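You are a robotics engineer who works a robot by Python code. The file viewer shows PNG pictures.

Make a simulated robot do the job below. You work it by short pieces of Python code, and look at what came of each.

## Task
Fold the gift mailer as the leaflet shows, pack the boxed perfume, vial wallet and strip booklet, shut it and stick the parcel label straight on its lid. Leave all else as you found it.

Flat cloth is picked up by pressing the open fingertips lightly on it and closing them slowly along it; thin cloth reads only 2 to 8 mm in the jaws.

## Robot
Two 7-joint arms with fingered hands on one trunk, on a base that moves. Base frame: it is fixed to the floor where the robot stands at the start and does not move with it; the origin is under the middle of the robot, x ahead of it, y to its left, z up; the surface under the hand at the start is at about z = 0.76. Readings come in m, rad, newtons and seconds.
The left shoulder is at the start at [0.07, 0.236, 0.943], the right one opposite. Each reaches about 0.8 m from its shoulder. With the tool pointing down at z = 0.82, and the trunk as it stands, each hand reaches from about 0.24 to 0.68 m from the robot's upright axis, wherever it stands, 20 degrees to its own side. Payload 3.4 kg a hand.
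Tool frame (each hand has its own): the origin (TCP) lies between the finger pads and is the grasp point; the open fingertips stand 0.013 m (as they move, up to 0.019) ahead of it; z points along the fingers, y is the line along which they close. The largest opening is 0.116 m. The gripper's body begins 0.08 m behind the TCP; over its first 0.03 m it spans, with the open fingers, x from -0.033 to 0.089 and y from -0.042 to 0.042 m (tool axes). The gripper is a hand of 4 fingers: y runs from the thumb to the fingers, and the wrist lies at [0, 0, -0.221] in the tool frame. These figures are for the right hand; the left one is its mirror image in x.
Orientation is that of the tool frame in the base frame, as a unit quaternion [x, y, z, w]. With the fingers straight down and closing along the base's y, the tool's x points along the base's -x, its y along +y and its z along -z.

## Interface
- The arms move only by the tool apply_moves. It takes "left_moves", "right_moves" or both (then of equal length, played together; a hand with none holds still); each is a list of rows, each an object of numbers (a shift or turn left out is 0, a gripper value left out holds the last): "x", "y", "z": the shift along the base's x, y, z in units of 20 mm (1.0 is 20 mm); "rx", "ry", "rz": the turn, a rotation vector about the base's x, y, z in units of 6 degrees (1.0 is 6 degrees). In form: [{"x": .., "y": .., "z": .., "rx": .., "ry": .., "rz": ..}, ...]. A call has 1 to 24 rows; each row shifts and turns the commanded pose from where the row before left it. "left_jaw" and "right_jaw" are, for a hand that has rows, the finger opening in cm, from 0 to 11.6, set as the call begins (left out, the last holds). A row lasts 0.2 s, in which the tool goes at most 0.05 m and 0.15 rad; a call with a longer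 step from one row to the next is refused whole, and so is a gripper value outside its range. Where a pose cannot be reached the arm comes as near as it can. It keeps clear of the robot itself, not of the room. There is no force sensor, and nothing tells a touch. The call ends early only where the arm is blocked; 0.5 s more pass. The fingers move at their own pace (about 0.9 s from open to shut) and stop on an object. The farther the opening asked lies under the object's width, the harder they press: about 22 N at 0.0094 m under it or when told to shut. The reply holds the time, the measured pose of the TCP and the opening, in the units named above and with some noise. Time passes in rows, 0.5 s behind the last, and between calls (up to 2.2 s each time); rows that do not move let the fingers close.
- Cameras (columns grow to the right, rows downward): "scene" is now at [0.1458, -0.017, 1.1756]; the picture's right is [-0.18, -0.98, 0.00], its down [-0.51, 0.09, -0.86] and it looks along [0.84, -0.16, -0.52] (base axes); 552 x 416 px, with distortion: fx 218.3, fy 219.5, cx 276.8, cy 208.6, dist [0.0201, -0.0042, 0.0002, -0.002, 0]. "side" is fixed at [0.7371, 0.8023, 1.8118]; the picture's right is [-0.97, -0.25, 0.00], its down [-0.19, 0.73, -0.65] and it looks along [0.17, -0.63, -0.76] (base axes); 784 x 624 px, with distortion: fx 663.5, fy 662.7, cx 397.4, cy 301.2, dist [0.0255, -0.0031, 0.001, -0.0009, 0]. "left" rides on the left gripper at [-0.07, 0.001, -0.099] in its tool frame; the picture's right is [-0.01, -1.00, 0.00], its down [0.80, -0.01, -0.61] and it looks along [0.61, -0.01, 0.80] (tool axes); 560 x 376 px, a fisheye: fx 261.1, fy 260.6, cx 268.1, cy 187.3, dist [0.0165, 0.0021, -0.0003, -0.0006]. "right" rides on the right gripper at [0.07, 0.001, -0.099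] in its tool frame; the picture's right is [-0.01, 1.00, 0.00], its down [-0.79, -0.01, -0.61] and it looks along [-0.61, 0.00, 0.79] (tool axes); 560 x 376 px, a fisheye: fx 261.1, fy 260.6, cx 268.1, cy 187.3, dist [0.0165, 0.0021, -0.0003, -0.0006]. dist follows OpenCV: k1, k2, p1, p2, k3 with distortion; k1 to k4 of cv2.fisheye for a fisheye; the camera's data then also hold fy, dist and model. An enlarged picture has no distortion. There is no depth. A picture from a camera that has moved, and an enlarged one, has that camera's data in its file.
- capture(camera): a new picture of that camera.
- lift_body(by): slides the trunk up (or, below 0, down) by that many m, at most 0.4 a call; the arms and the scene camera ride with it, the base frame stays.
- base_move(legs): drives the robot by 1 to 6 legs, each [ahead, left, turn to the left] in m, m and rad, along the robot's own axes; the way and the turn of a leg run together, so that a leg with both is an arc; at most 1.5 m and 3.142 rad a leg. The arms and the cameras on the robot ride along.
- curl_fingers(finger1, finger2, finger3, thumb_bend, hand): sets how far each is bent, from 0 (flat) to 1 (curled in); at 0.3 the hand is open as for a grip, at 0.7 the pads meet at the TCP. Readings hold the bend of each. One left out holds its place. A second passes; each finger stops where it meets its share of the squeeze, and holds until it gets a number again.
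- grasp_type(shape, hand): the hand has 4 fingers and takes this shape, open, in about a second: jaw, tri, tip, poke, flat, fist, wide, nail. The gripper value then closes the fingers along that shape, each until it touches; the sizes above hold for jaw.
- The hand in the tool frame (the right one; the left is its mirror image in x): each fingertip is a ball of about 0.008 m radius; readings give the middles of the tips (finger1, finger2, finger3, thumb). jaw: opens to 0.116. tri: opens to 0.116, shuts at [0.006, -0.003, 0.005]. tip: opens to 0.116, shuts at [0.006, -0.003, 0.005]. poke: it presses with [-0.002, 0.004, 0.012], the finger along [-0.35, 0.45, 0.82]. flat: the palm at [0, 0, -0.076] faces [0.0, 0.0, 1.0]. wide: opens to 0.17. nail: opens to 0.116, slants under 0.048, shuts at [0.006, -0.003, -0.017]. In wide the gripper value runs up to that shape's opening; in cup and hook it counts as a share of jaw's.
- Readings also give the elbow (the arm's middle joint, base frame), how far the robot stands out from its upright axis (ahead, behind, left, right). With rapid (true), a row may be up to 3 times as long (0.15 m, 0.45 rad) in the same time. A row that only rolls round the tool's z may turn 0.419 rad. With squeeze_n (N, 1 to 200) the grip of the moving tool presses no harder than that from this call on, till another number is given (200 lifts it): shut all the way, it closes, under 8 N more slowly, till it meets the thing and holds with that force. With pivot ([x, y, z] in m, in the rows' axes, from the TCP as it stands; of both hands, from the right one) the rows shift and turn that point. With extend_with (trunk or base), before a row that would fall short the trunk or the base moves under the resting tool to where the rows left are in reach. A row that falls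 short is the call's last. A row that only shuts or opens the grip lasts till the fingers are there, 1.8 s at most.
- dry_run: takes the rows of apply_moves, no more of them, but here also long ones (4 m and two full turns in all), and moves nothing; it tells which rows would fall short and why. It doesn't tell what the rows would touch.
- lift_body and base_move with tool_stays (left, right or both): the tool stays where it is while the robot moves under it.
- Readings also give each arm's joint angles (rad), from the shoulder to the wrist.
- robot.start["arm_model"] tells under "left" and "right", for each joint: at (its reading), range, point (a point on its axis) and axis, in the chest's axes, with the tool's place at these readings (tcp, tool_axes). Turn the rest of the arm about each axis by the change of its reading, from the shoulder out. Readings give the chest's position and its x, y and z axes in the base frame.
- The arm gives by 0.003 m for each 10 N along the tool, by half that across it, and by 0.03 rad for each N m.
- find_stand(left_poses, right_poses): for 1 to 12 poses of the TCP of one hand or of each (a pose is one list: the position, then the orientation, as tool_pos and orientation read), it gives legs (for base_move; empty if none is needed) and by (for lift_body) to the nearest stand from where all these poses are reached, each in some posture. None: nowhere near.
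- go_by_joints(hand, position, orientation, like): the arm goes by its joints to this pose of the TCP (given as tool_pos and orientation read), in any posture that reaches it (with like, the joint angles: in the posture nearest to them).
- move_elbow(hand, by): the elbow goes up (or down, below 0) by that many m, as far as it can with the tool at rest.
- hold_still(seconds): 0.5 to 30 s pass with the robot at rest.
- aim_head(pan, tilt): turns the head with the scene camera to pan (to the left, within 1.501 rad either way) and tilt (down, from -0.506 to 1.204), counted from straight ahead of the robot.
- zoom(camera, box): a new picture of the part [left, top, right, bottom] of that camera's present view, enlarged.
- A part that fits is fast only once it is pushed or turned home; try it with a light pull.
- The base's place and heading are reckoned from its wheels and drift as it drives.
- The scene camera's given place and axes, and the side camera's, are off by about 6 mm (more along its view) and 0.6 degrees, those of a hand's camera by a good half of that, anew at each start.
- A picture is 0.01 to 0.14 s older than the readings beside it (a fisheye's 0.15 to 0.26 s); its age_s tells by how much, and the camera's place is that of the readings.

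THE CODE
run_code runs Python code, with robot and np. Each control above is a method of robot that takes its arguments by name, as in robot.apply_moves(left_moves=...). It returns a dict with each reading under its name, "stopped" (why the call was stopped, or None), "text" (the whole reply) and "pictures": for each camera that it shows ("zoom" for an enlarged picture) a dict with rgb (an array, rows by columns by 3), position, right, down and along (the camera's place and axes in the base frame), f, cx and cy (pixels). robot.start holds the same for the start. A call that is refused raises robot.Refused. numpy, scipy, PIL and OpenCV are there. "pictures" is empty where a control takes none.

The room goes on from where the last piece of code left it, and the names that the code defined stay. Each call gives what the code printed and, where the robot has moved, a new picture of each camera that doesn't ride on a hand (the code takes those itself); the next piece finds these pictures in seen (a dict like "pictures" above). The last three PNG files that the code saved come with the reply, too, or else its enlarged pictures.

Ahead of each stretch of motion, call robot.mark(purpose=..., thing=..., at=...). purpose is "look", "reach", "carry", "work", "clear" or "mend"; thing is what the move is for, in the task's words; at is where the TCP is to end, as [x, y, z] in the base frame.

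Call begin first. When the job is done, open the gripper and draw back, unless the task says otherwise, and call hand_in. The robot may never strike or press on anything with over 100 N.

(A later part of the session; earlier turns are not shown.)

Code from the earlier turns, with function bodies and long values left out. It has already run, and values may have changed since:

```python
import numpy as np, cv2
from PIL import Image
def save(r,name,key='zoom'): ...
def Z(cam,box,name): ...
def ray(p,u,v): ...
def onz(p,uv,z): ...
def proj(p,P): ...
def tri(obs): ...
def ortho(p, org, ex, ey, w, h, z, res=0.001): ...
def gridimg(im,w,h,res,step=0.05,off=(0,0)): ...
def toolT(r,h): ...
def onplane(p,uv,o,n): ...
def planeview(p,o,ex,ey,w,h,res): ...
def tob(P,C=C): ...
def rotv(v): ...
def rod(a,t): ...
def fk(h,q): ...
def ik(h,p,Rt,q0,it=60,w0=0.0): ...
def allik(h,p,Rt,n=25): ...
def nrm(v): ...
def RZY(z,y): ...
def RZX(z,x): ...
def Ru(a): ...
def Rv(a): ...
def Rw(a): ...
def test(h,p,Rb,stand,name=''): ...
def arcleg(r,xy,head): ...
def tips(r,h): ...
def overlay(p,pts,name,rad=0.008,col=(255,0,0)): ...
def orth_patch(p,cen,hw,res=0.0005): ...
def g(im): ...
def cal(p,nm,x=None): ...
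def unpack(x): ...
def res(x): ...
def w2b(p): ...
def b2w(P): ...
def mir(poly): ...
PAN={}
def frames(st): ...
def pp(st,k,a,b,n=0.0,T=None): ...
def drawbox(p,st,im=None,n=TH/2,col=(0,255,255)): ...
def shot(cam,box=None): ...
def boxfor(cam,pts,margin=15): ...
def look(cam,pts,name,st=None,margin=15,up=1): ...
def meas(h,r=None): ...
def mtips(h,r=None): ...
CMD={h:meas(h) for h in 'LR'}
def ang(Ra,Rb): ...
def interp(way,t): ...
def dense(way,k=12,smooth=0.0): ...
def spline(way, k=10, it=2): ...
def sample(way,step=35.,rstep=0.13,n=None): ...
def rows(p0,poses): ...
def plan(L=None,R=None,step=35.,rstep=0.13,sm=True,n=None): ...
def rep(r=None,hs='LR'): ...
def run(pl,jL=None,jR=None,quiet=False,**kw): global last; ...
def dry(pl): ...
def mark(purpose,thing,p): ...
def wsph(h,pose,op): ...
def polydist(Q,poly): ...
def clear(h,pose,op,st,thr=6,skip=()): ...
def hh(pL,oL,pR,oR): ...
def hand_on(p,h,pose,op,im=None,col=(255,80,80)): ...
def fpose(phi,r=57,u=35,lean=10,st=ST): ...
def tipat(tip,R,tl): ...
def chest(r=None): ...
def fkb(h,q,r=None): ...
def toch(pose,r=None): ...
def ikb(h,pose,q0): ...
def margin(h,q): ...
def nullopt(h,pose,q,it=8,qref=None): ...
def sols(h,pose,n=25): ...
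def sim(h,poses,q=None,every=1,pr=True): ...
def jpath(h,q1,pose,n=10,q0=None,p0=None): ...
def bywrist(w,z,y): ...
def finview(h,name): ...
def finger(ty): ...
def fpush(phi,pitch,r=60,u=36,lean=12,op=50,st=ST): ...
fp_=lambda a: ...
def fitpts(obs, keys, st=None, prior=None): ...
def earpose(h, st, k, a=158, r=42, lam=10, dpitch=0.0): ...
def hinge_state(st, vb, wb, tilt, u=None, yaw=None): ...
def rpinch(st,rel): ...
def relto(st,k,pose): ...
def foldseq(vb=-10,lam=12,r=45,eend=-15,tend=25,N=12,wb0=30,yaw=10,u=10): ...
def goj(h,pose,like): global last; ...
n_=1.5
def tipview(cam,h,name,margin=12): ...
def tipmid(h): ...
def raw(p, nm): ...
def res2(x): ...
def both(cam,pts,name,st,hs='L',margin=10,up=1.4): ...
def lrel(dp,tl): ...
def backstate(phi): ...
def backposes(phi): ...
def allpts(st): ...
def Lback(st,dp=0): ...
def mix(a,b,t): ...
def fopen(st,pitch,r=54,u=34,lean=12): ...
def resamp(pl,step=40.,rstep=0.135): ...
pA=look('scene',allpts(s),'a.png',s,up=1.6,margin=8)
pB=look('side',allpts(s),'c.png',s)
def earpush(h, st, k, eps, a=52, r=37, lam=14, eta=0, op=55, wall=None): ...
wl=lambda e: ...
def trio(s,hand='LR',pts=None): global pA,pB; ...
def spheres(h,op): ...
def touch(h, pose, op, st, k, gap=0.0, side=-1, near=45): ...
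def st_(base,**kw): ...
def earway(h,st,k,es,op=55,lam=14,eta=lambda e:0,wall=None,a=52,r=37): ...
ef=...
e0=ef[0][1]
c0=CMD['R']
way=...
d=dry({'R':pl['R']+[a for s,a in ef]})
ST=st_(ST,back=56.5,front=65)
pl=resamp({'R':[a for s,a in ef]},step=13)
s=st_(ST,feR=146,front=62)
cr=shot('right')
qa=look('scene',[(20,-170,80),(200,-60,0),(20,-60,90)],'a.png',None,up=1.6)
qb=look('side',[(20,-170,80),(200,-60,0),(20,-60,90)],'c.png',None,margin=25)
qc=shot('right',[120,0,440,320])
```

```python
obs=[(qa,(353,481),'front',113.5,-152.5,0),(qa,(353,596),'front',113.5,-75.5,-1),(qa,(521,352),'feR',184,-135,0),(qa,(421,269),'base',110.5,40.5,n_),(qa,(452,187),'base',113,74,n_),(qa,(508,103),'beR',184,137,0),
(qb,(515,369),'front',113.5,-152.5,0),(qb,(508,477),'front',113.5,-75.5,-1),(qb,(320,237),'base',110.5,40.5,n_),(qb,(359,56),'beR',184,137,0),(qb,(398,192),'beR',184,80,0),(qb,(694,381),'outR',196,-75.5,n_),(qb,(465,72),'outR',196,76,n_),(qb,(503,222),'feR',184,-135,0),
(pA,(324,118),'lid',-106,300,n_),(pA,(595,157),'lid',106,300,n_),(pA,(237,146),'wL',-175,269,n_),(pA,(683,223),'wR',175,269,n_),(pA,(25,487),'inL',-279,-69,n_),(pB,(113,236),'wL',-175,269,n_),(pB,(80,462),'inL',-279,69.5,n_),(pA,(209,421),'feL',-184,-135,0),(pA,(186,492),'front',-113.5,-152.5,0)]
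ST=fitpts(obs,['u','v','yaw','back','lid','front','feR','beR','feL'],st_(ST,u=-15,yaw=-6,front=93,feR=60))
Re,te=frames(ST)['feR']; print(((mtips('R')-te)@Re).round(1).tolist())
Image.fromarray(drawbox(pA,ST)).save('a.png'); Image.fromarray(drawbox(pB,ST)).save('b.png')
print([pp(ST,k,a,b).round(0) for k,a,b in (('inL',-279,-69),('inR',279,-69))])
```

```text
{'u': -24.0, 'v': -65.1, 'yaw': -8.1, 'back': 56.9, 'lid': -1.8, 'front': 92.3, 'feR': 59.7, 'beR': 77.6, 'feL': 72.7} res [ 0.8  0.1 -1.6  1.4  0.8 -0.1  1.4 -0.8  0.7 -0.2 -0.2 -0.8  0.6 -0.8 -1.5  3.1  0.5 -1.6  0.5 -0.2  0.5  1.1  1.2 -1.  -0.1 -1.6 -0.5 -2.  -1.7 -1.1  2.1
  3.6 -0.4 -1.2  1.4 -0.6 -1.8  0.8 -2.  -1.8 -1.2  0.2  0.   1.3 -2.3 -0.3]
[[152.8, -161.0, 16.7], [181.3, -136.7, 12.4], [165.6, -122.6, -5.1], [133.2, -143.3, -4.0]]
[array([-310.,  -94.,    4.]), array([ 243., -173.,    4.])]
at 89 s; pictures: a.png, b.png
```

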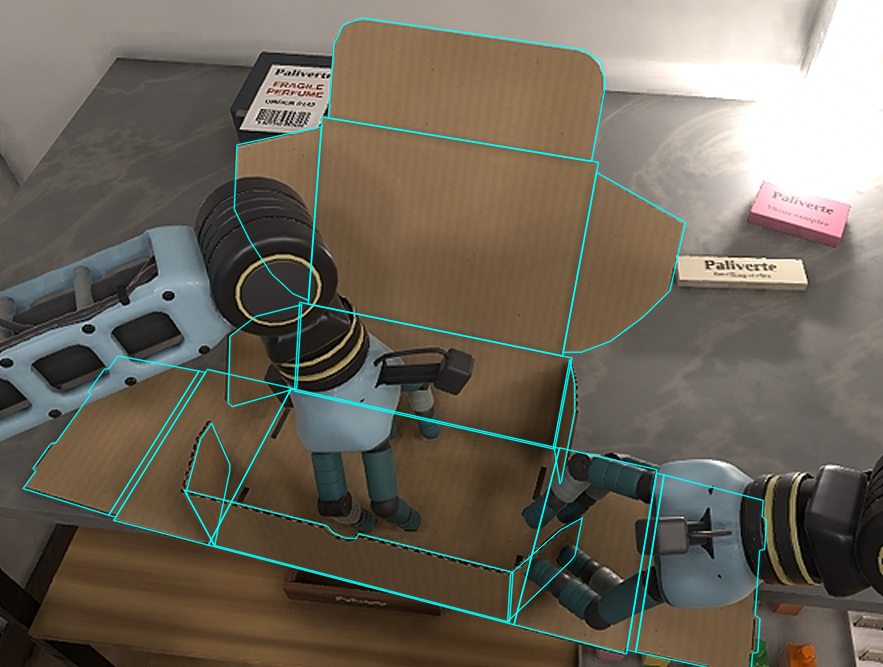

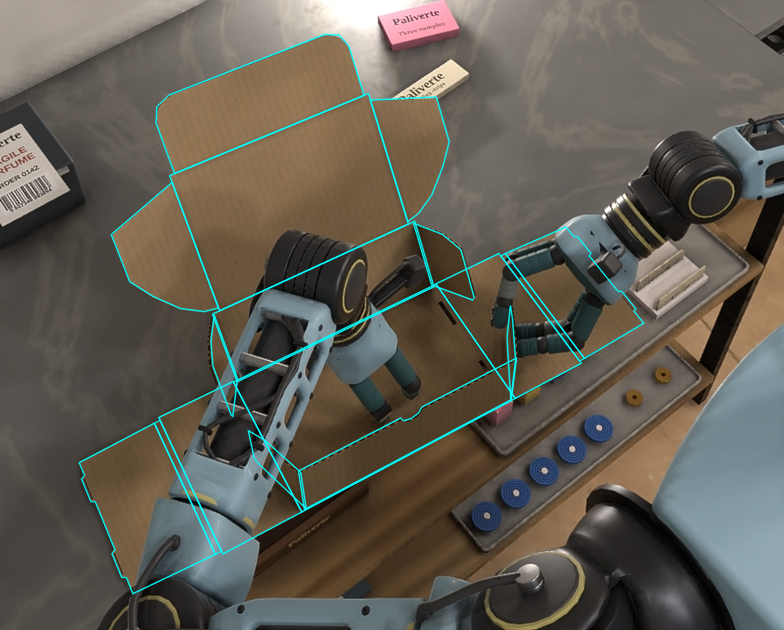

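```python
c0=CMD['R']; Re,te=frames(ST)['feR']
free=(c0[0]+Re[:,0]*21+Re[:,2]*-3+np.array([0,0,-7.]),c0[1])
print(((wsph('R',free,22)[0][wsph('R',free,22)[2]=='nail']-te)@Re).round(0).tolist())
wl2=lambda e:np.interp(e,[70,90,110,146],[86,76,69,62])
ef=earway('R',ST,'feR',[76,90,105,120,135,146],op=22,lam=30,eta=lambda e:e*0.06,wall=wl2,a=49,r=38)
print(c0[0].round(0),free[0].round(0))
for s,a in ef:
    Re,te=frames(s)['feR']; c,r_,lab=wsph('R',a,22); print(s['feR'],a[0].round(0),clear('R',a,22,s,thr=6),hh(meas('L'),66,a,22),((c[lab=='nail']-te)@Re).round(0).tolist())
dry(resamp({'R':[free]+[a for s,a in ef]},step=12))
```

```text
[[172.0, -150.0, 24.0], [151.0, -132.0, 0.0], [200.0, -125.0, 19.0], [179.0, -107.0, -5.0]]
[ 103. -115.   69.] [ 119. -101.   61.]
76 [ 118. -104.   52.] {'feR': (-0.6, 'nail')} (88.2, 'cam', 'tip') [[193.0, -126.0, 8.0], [158.0, -126.0, -4.0], [199.0, -94.0, -10.0], [164.0, -94.0, -22.0]]
90 [ 107. -103.   60.] {'feR': (-1.0, 'nail')} (73.9, 'cam', 'tip') [[198.0, -126.0, -0.0], [162.0, -126.0, -4.0], [200.0, -94.0, -19.0], [163.0, -94.0, -22.0]]
105 [  93. -103.   66.] {'feR': (-1.0, 'nail')} (59.7, 'cam', 'fing') [[202.0, -126.0, -9.0], [165.0, -126.0, -3.0], [199.0, -94.0, -28.0], [163.0, -94.0, -22.0]]
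120 [  78. -106.   69.] {'feR': (-0.7, 'nail')} (47.7, 'cam', 'fing') [[203.0, -126.0, -18.0], [169.0, -126.0, -4.0], [196.0, -94.0, -36.0], [162.0, -94.0, -21.0]]
135 [  63. -112.   69.] {'feR': (-0.0, 'nail')} (38.6, 'cam', 'fing') [[202.0, -126.0, -27.0], [172.0, -126.0, -4.0], [190.0, -94.0, -42.0], [161.0, -94.0, -20.0]]
146 [  52. -118.   68.] {'feR': (-0.0, 'tip')} (31.9, 'fing', 'nail') [[199.0, -126.0, -32.0], [174.0, -126.0, -5.0], [185.0, -94.0, -45.0], [160.0, -94.0, -18.0]]
dry 12 every row is in reach
right fingertips at the last pose, as now bent (base frame): [[0.811, 0.25, 0.843], [0.811, 0.222, 0.816], [0.79, 0.238, 0.802], [0.788, 0.267, 0.826]]
at 89 s; pictures: scene, side
```

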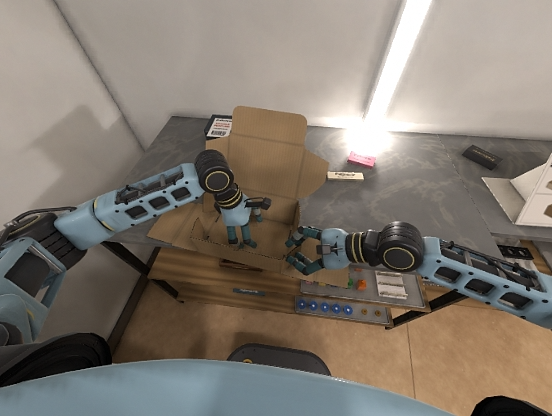

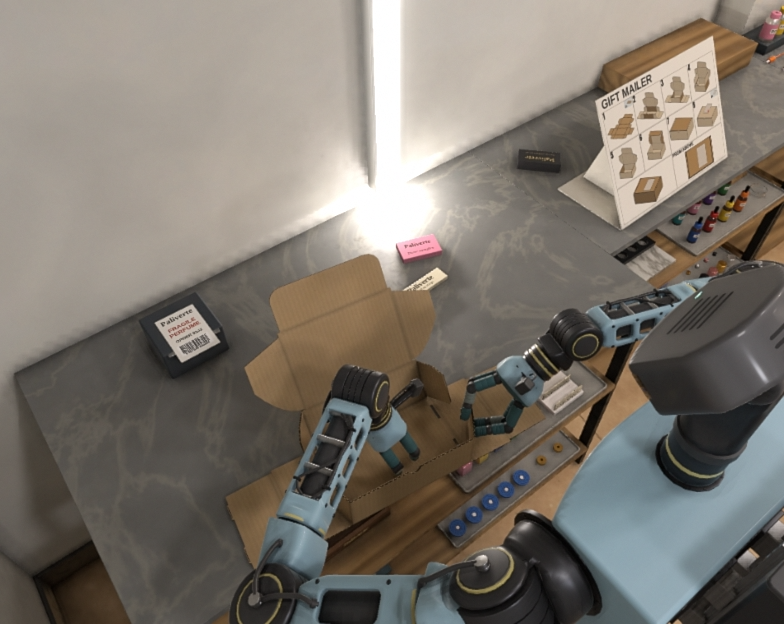

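```python
ef=earway('R',ST,'feR',[76,90,105,120,135,146],op=22,lam=30,eta=lambda e:e*0.06,wall=wl2,a=52,r=38)
pl=resamp({'R':[free]+[a for s,a in ef[:3]]},step=11)
mark('mend','gift mailer: right front ear',pl['R'][-1][0]); run(pl)
s=ef[2][0]; trio(s,'R'); cr=shot('right'); Image.fromarray(drawbox(cr,s)).save('b.png')
```

```text
R pos [ 93.1 -99.7  68.5] err [0.5 0.6 1.7] rot [-0.   0.   0.1] w 0.021 q [ 0.82  1.01 -1.35  2.2   1.34 -0.45  0.79] el [ 549. -282.  225.]
at 92 s; pictures: scene, side, a.png, c.png, b.png
```

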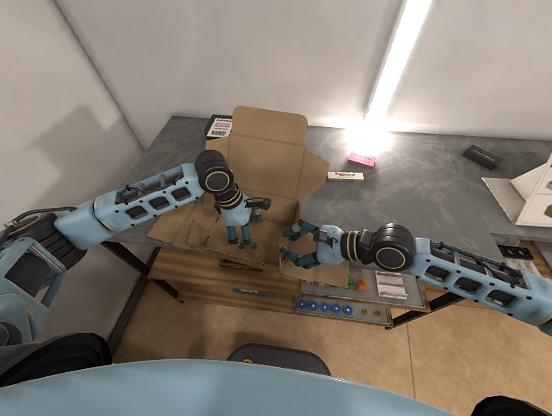

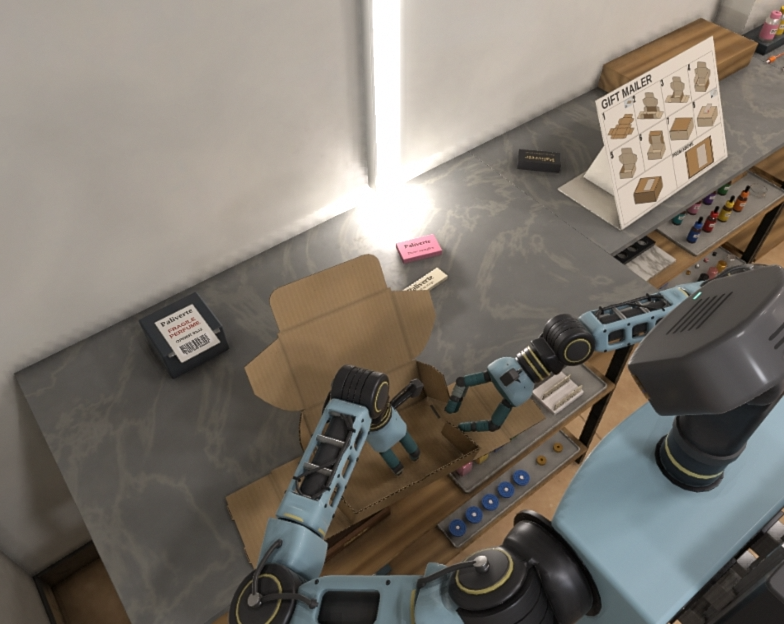

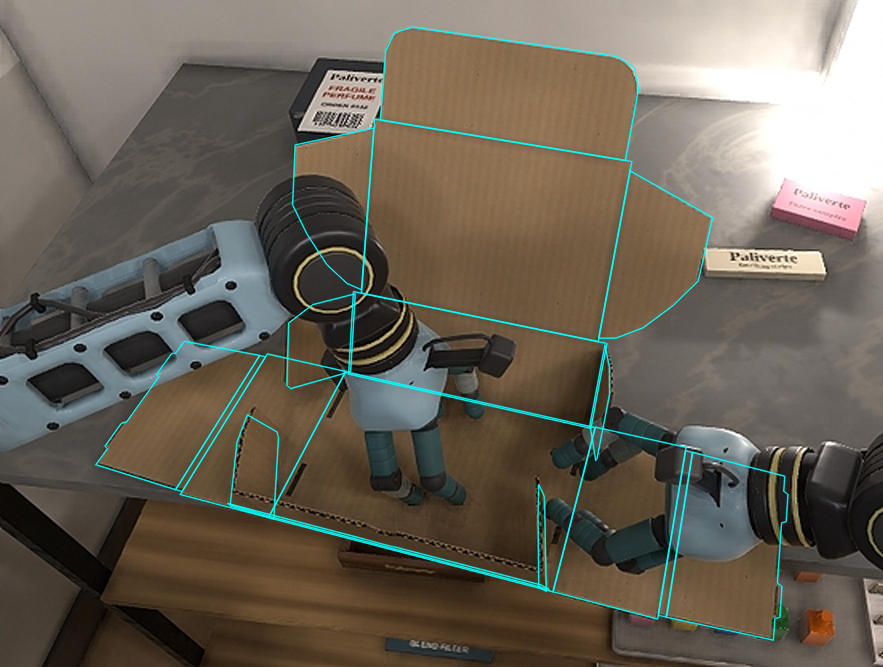

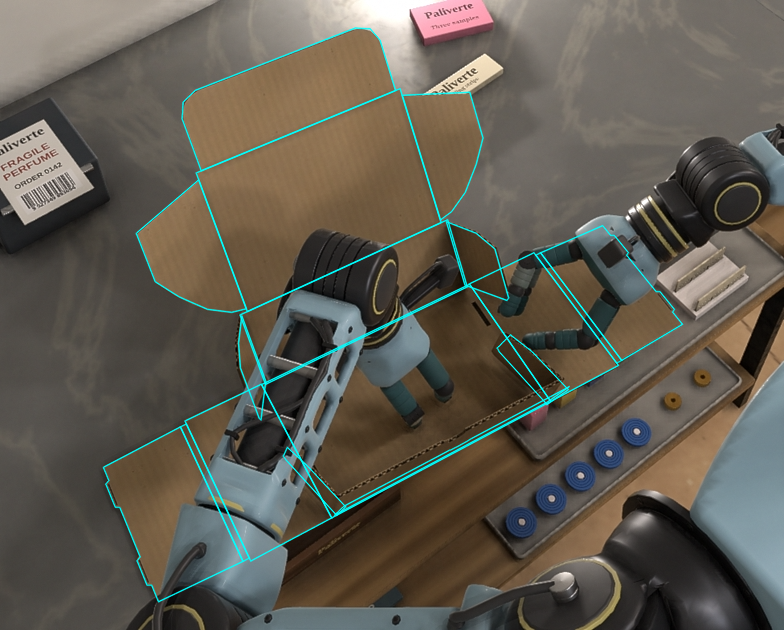

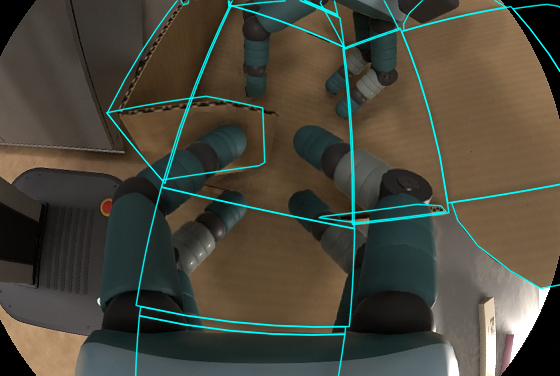

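```python
wl2=lambda e:np.interp(e,[105,146],[77,65])
ef=earway('R',ST,'feR',[118,132,146],op=22,lam=30,eta=lambda e:e*0.06,wall=wl2,a=51,r=38)
pl=resamp({'R':[a for s,a in ef]},step=11)
mark('work','gift mailer: right front ear',pl['R'][-1][0]); run(pl)
s=ef[-1][0]; trio(s,'R'); cr=shot('right'); Image.fromarray(drawbox(cr,s)).save('b.png')
```

```text
R pos [  51.4 -114.8   66.6] err [ 0.3 -0.9  0.3] rot [-0.1  0.   0.3] w 0.023 q [ 0.78  0.87 -1.35  2.23  0.98 -0.51  1.01] el [ 525. -266.  203.]
at 93 s; pictures: scene, side, a.png, c.png, b.png
```

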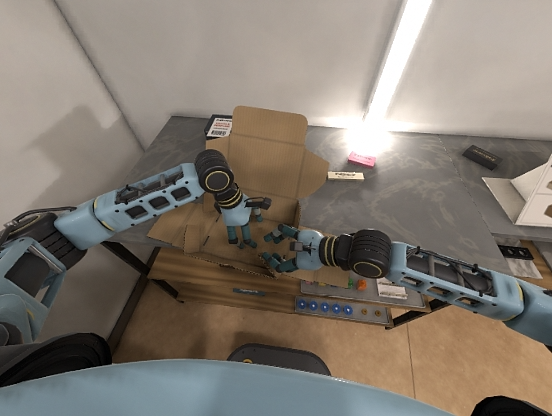

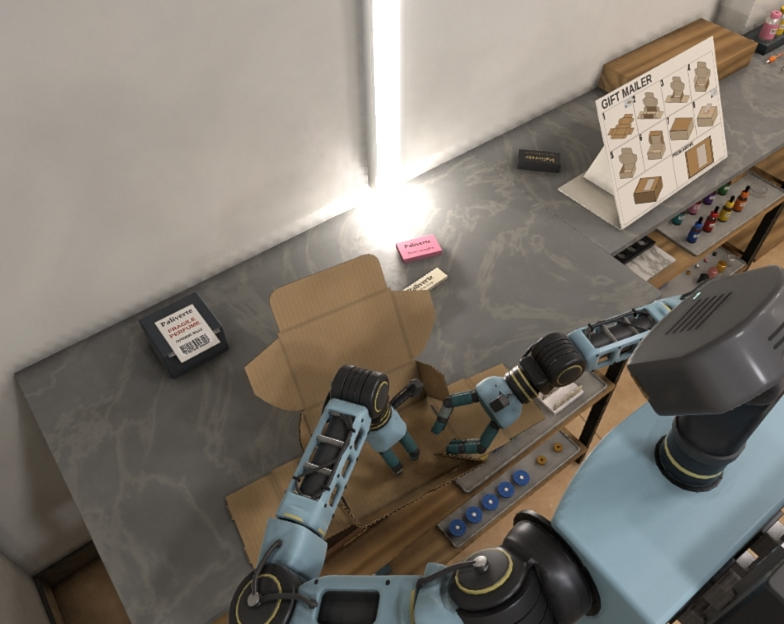

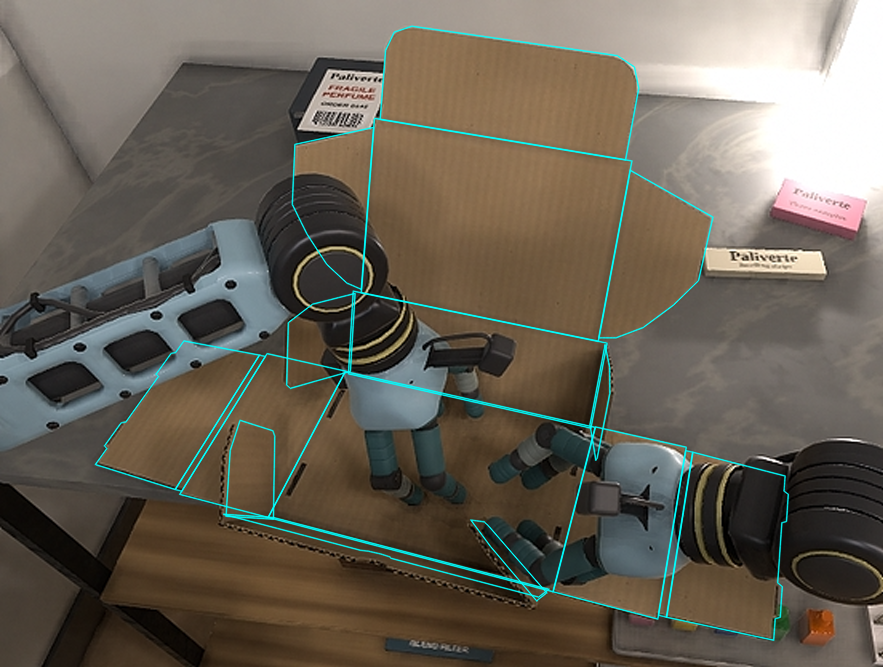

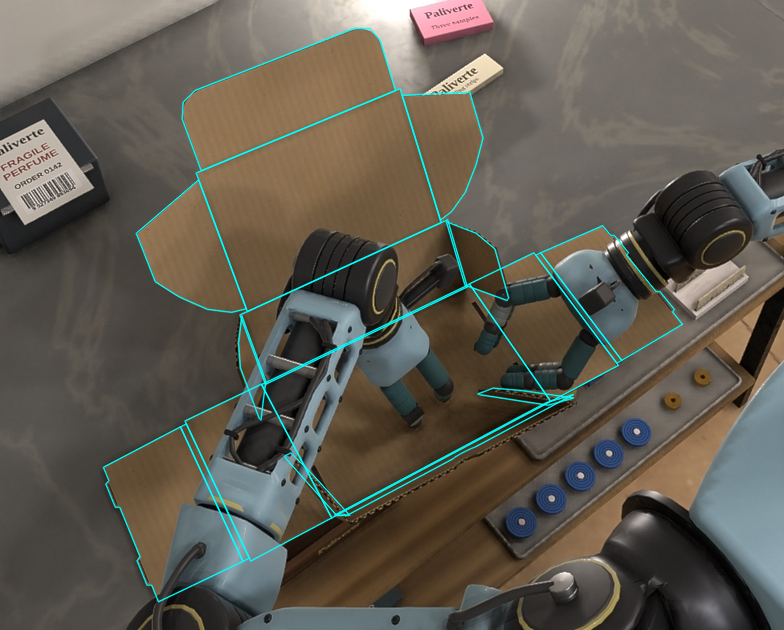

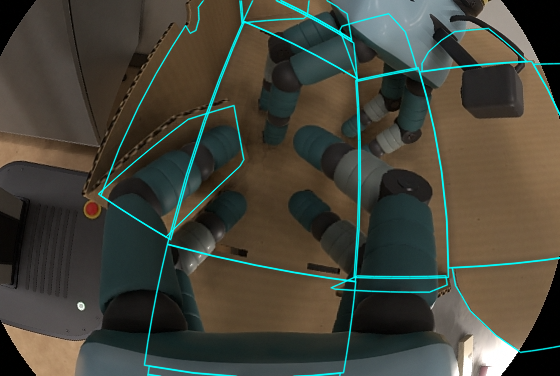

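```python
ST=st_(ST,front=60,feR=72)
def flappose(h,st,a=255,vf=-44,dp=25,tl=(0,0,5)):
    # pinch on the inner wall's free end; camera on the near side; dp: hand steeper than the panel by dp
    sg=1 if h=='R' else -1; Ri,t=frames(st)['in'+h]
    R=Ri@Rv(sg*(90-dp))@RZY([0,0,-1],[-sg,0,0])
    return tipat(Ri@np.array([sg*a,vf,0])+t,R,tl)
fR=flappose('R',ST,dp=22); print(fR[0],fR[1].round(2),clear('R',fR,50,ST,thr=12))
ef=earway('R',ST,'feR',[125,100,76],op=22,lam=30,eta=lambda e:e*0.06,wall=lambda e:64,a=51,r=38)
c0=ef[-1][1]
way=[a for s,a in ef]+[(c0[0]+[55,-8,18],interp([c0,fR],0.1)[1]),(fR[0]+[35,-2,70],interp([c0,fR],0.7)[1]),(fR[0]+[62,-8,22],fR[1]),(fR[0]+[40,-6,2],fR[1]),fR]
pl=plan(R=way,step=28); print([clear('R',ps,50 if i>3 else 22,ST,thr=4) for i,ps in enumerate(pl['R'])])
sim('R',pl['R'],every=3); d=dry(pl)
```

```text
[ 226.9199 -145.0819    5.873 ] [[-0.14 -0.37 -0.92]
 [-0.99  0.05  0.13]
 [ 0.    0.93 -0.37]] {'table': (9.3, 'tip')}
[{'feR': (-8.6, 'fing')}, {'feR': (-7.3, 'tip')}, {}, {}, {}, {}, {}, {}, {}, {}, {}, {}, {}, {}, {}]
0 [ 0.79  0.96 -1.34  2.26  1.03 -0.46  0.97] m 0.26 el [ 541. -278.  216.] 
3 [ 0.83  1.31 -1.43  2.37  1.49 -0.27  0.45] m 0.14 el [ 589. -335.  275.] 
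6 [ 0.59  1.53 -1.23  2.33  2.52 -0.37 -0.97] m 0.19 el [ 604. -380.  311.] 
9 [ 0.54  1.6  -1.24  2.2   2.83 -0.59 -1.69] m 0.03 el [ 606. -392.  327.] 
12 [ 0.47  1.49 -1.26  2.    2.84 -0.72 -2.15] m 0.02 el [ 602. -379.  297.] 
14 [ 0.42  1.35 -1.2   2.02  2.68 -0.59 -2.  ] m 0.19 el [ 592. -365.  262.] 
dry 15 every row is in reach
right fingertips at the last pose, as now bent (base frame): [[0.664, 0.144, 0.778], [0.689, 0.116, 0.778], [0.679, 0.106, 0.743], [0.653, 0.134, 0.743]]
at 93 s; pictures: scene, side
```

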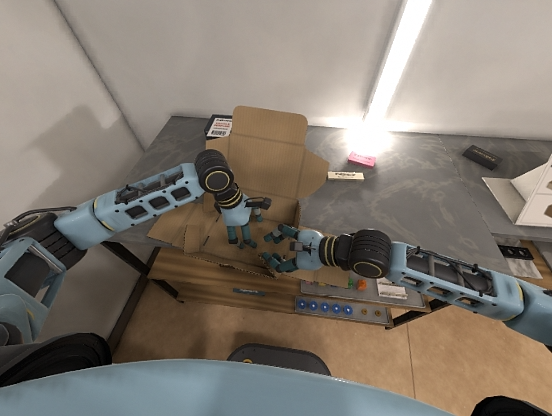

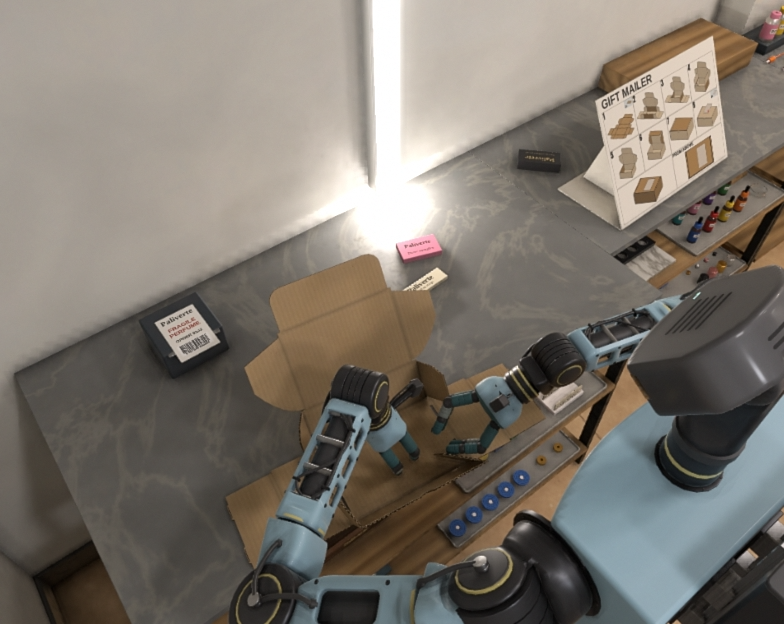

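```python
import inspect
print(ST)
print({h:(np.round(CMD[h][0],1),np.round(CMD[h][1],2).tolist()) for h in 'LR'})
print(type(pl), len(pl) if hasattr(pl,'__len__') else None)
names=[k for k,v in globals().items() if callable(v) and getattr(v,'__module__',None) in (None,'__main__',globals().get('__name__'))]
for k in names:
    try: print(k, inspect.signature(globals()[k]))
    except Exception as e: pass
print(PAN)
trio(ST,'LR')
```

```text
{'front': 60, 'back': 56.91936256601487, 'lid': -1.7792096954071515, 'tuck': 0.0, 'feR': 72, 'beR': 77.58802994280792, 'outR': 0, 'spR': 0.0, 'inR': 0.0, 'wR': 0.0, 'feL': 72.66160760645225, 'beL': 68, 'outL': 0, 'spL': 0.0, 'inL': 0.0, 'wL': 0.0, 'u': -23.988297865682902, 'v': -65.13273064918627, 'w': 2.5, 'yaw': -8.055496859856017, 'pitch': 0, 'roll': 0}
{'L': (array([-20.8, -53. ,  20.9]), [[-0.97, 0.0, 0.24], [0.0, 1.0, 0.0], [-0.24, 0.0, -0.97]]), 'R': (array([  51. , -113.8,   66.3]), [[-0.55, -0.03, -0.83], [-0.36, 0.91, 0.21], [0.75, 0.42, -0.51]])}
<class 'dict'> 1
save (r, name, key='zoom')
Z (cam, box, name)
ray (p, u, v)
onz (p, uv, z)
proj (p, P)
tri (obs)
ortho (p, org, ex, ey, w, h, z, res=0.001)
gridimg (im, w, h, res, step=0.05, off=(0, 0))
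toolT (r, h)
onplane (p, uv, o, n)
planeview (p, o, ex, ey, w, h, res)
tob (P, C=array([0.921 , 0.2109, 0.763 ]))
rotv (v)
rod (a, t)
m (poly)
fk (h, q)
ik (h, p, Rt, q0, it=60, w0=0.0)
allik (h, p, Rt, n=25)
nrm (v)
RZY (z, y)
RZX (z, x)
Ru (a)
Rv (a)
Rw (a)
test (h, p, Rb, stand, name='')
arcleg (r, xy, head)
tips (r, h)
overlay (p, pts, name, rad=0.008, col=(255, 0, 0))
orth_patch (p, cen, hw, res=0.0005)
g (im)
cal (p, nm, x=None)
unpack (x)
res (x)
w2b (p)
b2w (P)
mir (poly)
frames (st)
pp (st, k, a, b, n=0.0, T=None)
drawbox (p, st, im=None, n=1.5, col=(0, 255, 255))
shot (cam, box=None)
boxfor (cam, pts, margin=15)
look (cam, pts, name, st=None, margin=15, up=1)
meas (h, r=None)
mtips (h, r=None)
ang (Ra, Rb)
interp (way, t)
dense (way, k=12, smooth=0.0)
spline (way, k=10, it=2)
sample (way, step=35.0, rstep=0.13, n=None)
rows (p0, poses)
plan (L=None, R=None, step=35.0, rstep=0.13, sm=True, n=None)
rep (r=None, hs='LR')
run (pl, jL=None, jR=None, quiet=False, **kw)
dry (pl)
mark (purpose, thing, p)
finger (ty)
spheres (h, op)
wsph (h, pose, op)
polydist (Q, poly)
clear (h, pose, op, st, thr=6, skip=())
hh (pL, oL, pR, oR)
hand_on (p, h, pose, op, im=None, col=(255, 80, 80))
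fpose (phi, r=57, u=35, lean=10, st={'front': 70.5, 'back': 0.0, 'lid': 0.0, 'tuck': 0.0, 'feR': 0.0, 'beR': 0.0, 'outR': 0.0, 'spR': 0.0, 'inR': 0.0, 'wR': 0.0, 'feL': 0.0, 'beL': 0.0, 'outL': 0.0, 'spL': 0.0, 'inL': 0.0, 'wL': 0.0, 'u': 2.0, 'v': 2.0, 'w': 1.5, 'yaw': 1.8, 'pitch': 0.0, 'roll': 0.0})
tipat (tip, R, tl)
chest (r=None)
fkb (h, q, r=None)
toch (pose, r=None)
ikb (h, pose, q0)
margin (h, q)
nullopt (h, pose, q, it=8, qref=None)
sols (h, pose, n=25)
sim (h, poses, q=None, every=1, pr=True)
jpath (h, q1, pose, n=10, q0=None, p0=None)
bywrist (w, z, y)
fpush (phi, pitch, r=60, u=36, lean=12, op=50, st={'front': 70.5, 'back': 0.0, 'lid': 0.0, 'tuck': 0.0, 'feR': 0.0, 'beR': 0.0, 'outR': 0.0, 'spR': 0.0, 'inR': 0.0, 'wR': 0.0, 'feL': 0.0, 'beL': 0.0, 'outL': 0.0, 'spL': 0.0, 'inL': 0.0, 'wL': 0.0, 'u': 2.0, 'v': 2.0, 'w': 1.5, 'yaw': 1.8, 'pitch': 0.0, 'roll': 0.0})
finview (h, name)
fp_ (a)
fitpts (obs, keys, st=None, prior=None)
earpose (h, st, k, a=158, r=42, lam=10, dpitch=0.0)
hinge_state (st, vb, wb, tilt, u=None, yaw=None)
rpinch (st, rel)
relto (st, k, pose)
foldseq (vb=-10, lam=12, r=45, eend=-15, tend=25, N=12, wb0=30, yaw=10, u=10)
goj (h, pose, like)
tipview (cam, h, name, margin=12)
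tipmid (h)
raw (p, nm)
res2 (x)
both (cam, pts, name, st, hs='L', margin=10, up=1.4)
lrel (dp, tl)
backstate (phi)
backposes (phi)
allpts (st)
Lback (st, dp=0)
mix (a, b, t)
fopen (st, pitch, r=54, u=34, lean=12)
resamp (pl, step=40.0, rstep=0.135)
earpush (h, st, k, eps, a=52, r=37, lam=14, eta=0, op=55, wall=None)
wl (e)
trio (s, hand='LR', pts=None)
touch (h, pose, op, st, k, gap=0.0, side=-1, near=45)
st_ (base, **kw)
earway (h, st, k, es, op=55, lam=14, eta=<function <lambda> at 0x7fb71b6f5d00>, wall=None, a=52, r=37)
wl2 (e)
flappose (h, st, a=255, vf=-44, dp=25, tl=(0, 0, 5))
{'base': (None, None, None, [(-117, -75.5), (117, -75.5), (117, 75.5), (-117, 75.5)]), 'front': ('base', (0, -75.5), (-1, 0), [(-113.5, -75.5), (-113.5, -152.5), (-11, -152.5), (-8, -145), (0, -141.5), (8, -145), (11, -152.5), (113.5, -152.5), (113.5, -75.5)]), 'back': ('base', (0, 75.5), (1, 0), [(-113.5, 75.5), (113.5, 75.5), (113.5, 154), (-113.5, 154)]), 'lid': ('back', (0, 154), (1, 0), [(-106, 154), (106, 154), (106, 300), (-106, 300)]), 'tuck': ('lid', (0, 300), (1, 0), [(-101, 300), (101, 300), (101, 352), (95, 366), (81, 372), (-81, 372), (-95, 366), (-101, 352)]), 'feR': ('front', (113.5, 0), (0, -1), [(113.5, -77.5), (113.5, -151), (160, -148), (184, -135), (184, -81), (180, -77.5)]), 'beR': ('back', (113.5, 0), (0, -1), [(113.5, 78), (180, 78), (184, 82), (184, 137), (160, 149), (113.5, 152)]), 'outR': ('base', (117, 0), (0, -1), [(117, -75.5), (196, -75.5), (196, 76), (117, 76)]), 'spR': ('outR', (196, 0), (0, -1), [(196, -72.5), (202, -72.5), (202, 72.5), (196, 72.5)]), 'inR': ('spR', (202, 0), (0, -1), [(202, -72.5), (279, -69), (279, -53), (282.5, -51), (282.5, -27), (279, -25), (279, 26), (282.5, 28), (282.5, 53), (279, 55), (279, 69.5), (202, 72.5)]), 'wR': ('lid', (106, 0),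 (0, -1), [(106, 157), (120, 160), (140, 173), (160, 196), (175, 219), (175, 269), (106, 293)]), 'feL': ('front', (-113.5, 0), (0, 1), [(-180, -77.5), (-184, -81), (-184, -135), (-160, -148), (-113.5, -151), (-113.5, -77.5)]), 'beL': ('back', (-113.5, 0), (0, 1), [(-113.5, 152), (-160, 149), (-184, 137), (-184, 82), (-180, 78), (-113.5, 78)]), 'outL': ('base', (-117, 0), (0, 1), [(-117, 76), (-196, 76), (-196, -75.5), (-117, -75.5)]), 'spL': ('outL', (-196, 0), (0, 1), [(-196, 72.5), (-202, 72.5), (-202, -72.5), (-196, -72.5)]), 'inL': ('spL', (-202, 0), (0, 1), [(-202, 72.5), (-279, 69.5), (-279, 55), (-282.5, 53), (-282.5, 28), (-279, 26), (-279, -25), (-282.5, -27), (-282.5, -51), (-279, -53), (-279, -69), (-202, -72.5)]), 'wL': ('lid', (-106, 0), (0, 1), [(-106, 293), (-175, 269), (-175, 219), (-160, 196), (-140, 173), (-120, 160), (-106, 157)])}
at 93 s; pictures: a.png, c.png, b.png
```

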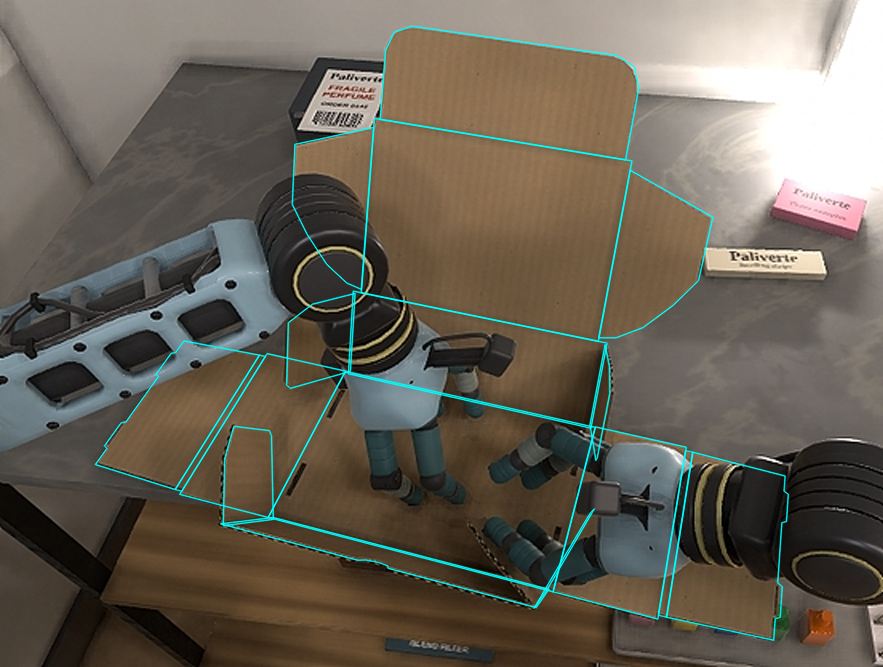

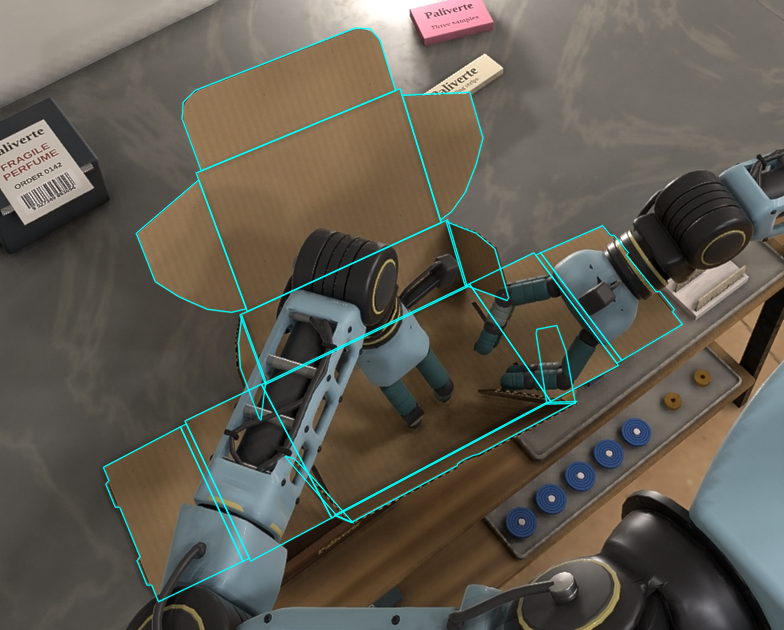

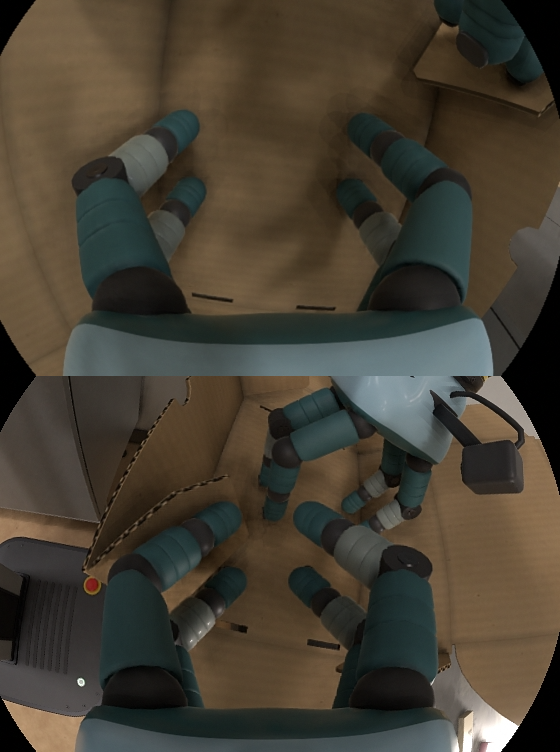

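```python
mark('reach','gift mailer right side flap',fR[0])
P=pl['R']
run({'R':P[:4]},quiet=True)
run({'R':P[4:13]},jR=5.0)
trio(ST,'R')
```

```text
R pos [ 277.4 -153.6   16.6] err [ 0.2 -1.6 -0.6] rot [0.  0.1 0.3] w 0.0499 q [ 0.51  1.49 -1.3   2.    2.84 -0.72 -2.16] el [ 601. -379.  298.]
at 97 s; pictures: scene, side, a.png, c.png, b.png
```

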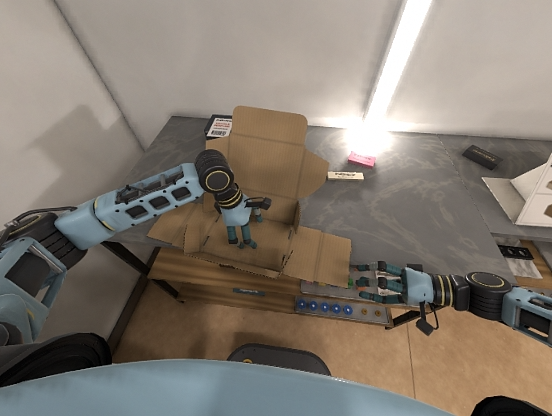

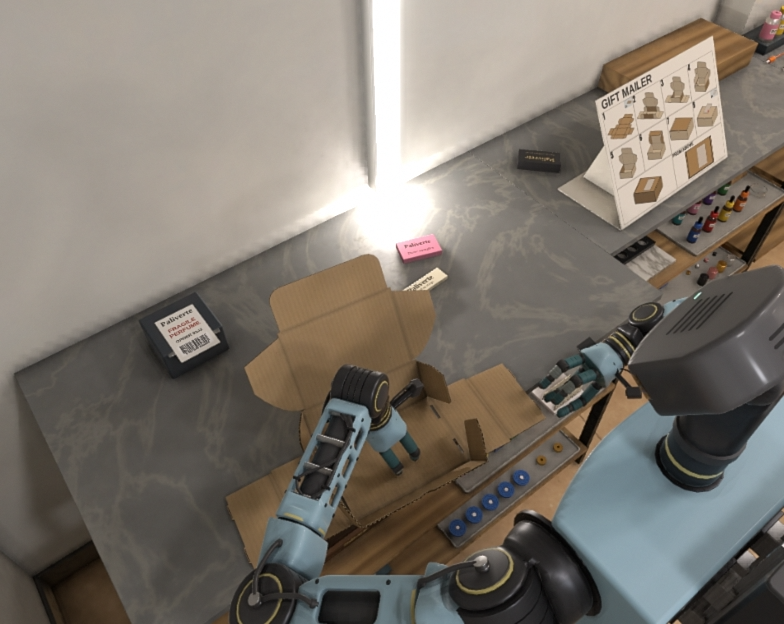

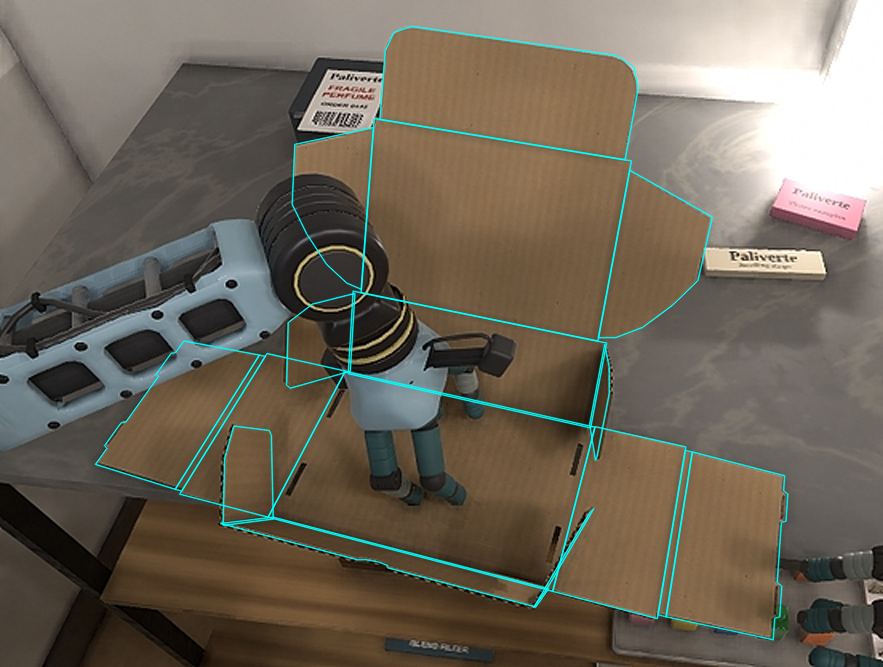

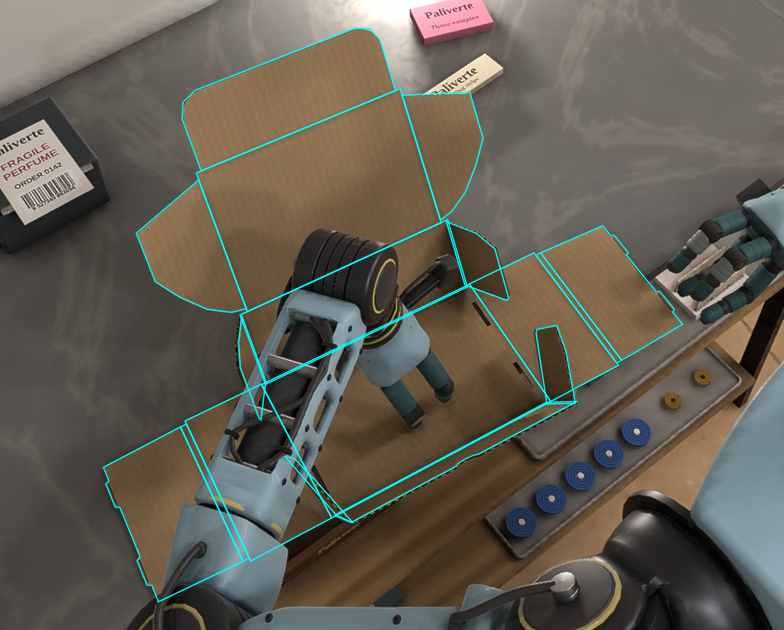

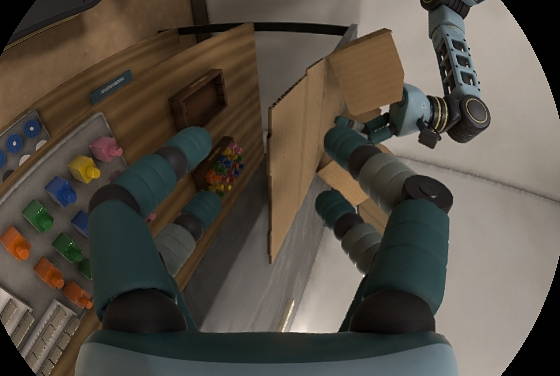

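```python
print(clear('R',fR,50,ST,thr=10))
run({'R':P[13:]},quiet=True)
run({'R':[CMD['R']]},jR=0)
print(np.round(mtips('R'),1) if not isinstance(mtips('R'),dict) else mtips('R'))
trio(ST,'R')
```

```text
{'table': (9.3, 'tip')}
R pos [ 225.1 -145.7    7.8] err [-1.8 -0.6  1.9] rot [0.1 0.2 0.2] w 0.0016 q [ 0.58  1.36 -1.38  2.02  2.75 -0.57 -2.06] el [ 591. -358.  272.]
[[ 217.1 -163.6   13.7]
 [ 221.3 -125.6   12.6]
 [ 227.  -127.3   -0.3]
 [ 222.3 -164.3   -0.5]]
at 101 s; pictures: scene, side, a.png, c.png, b.png
```

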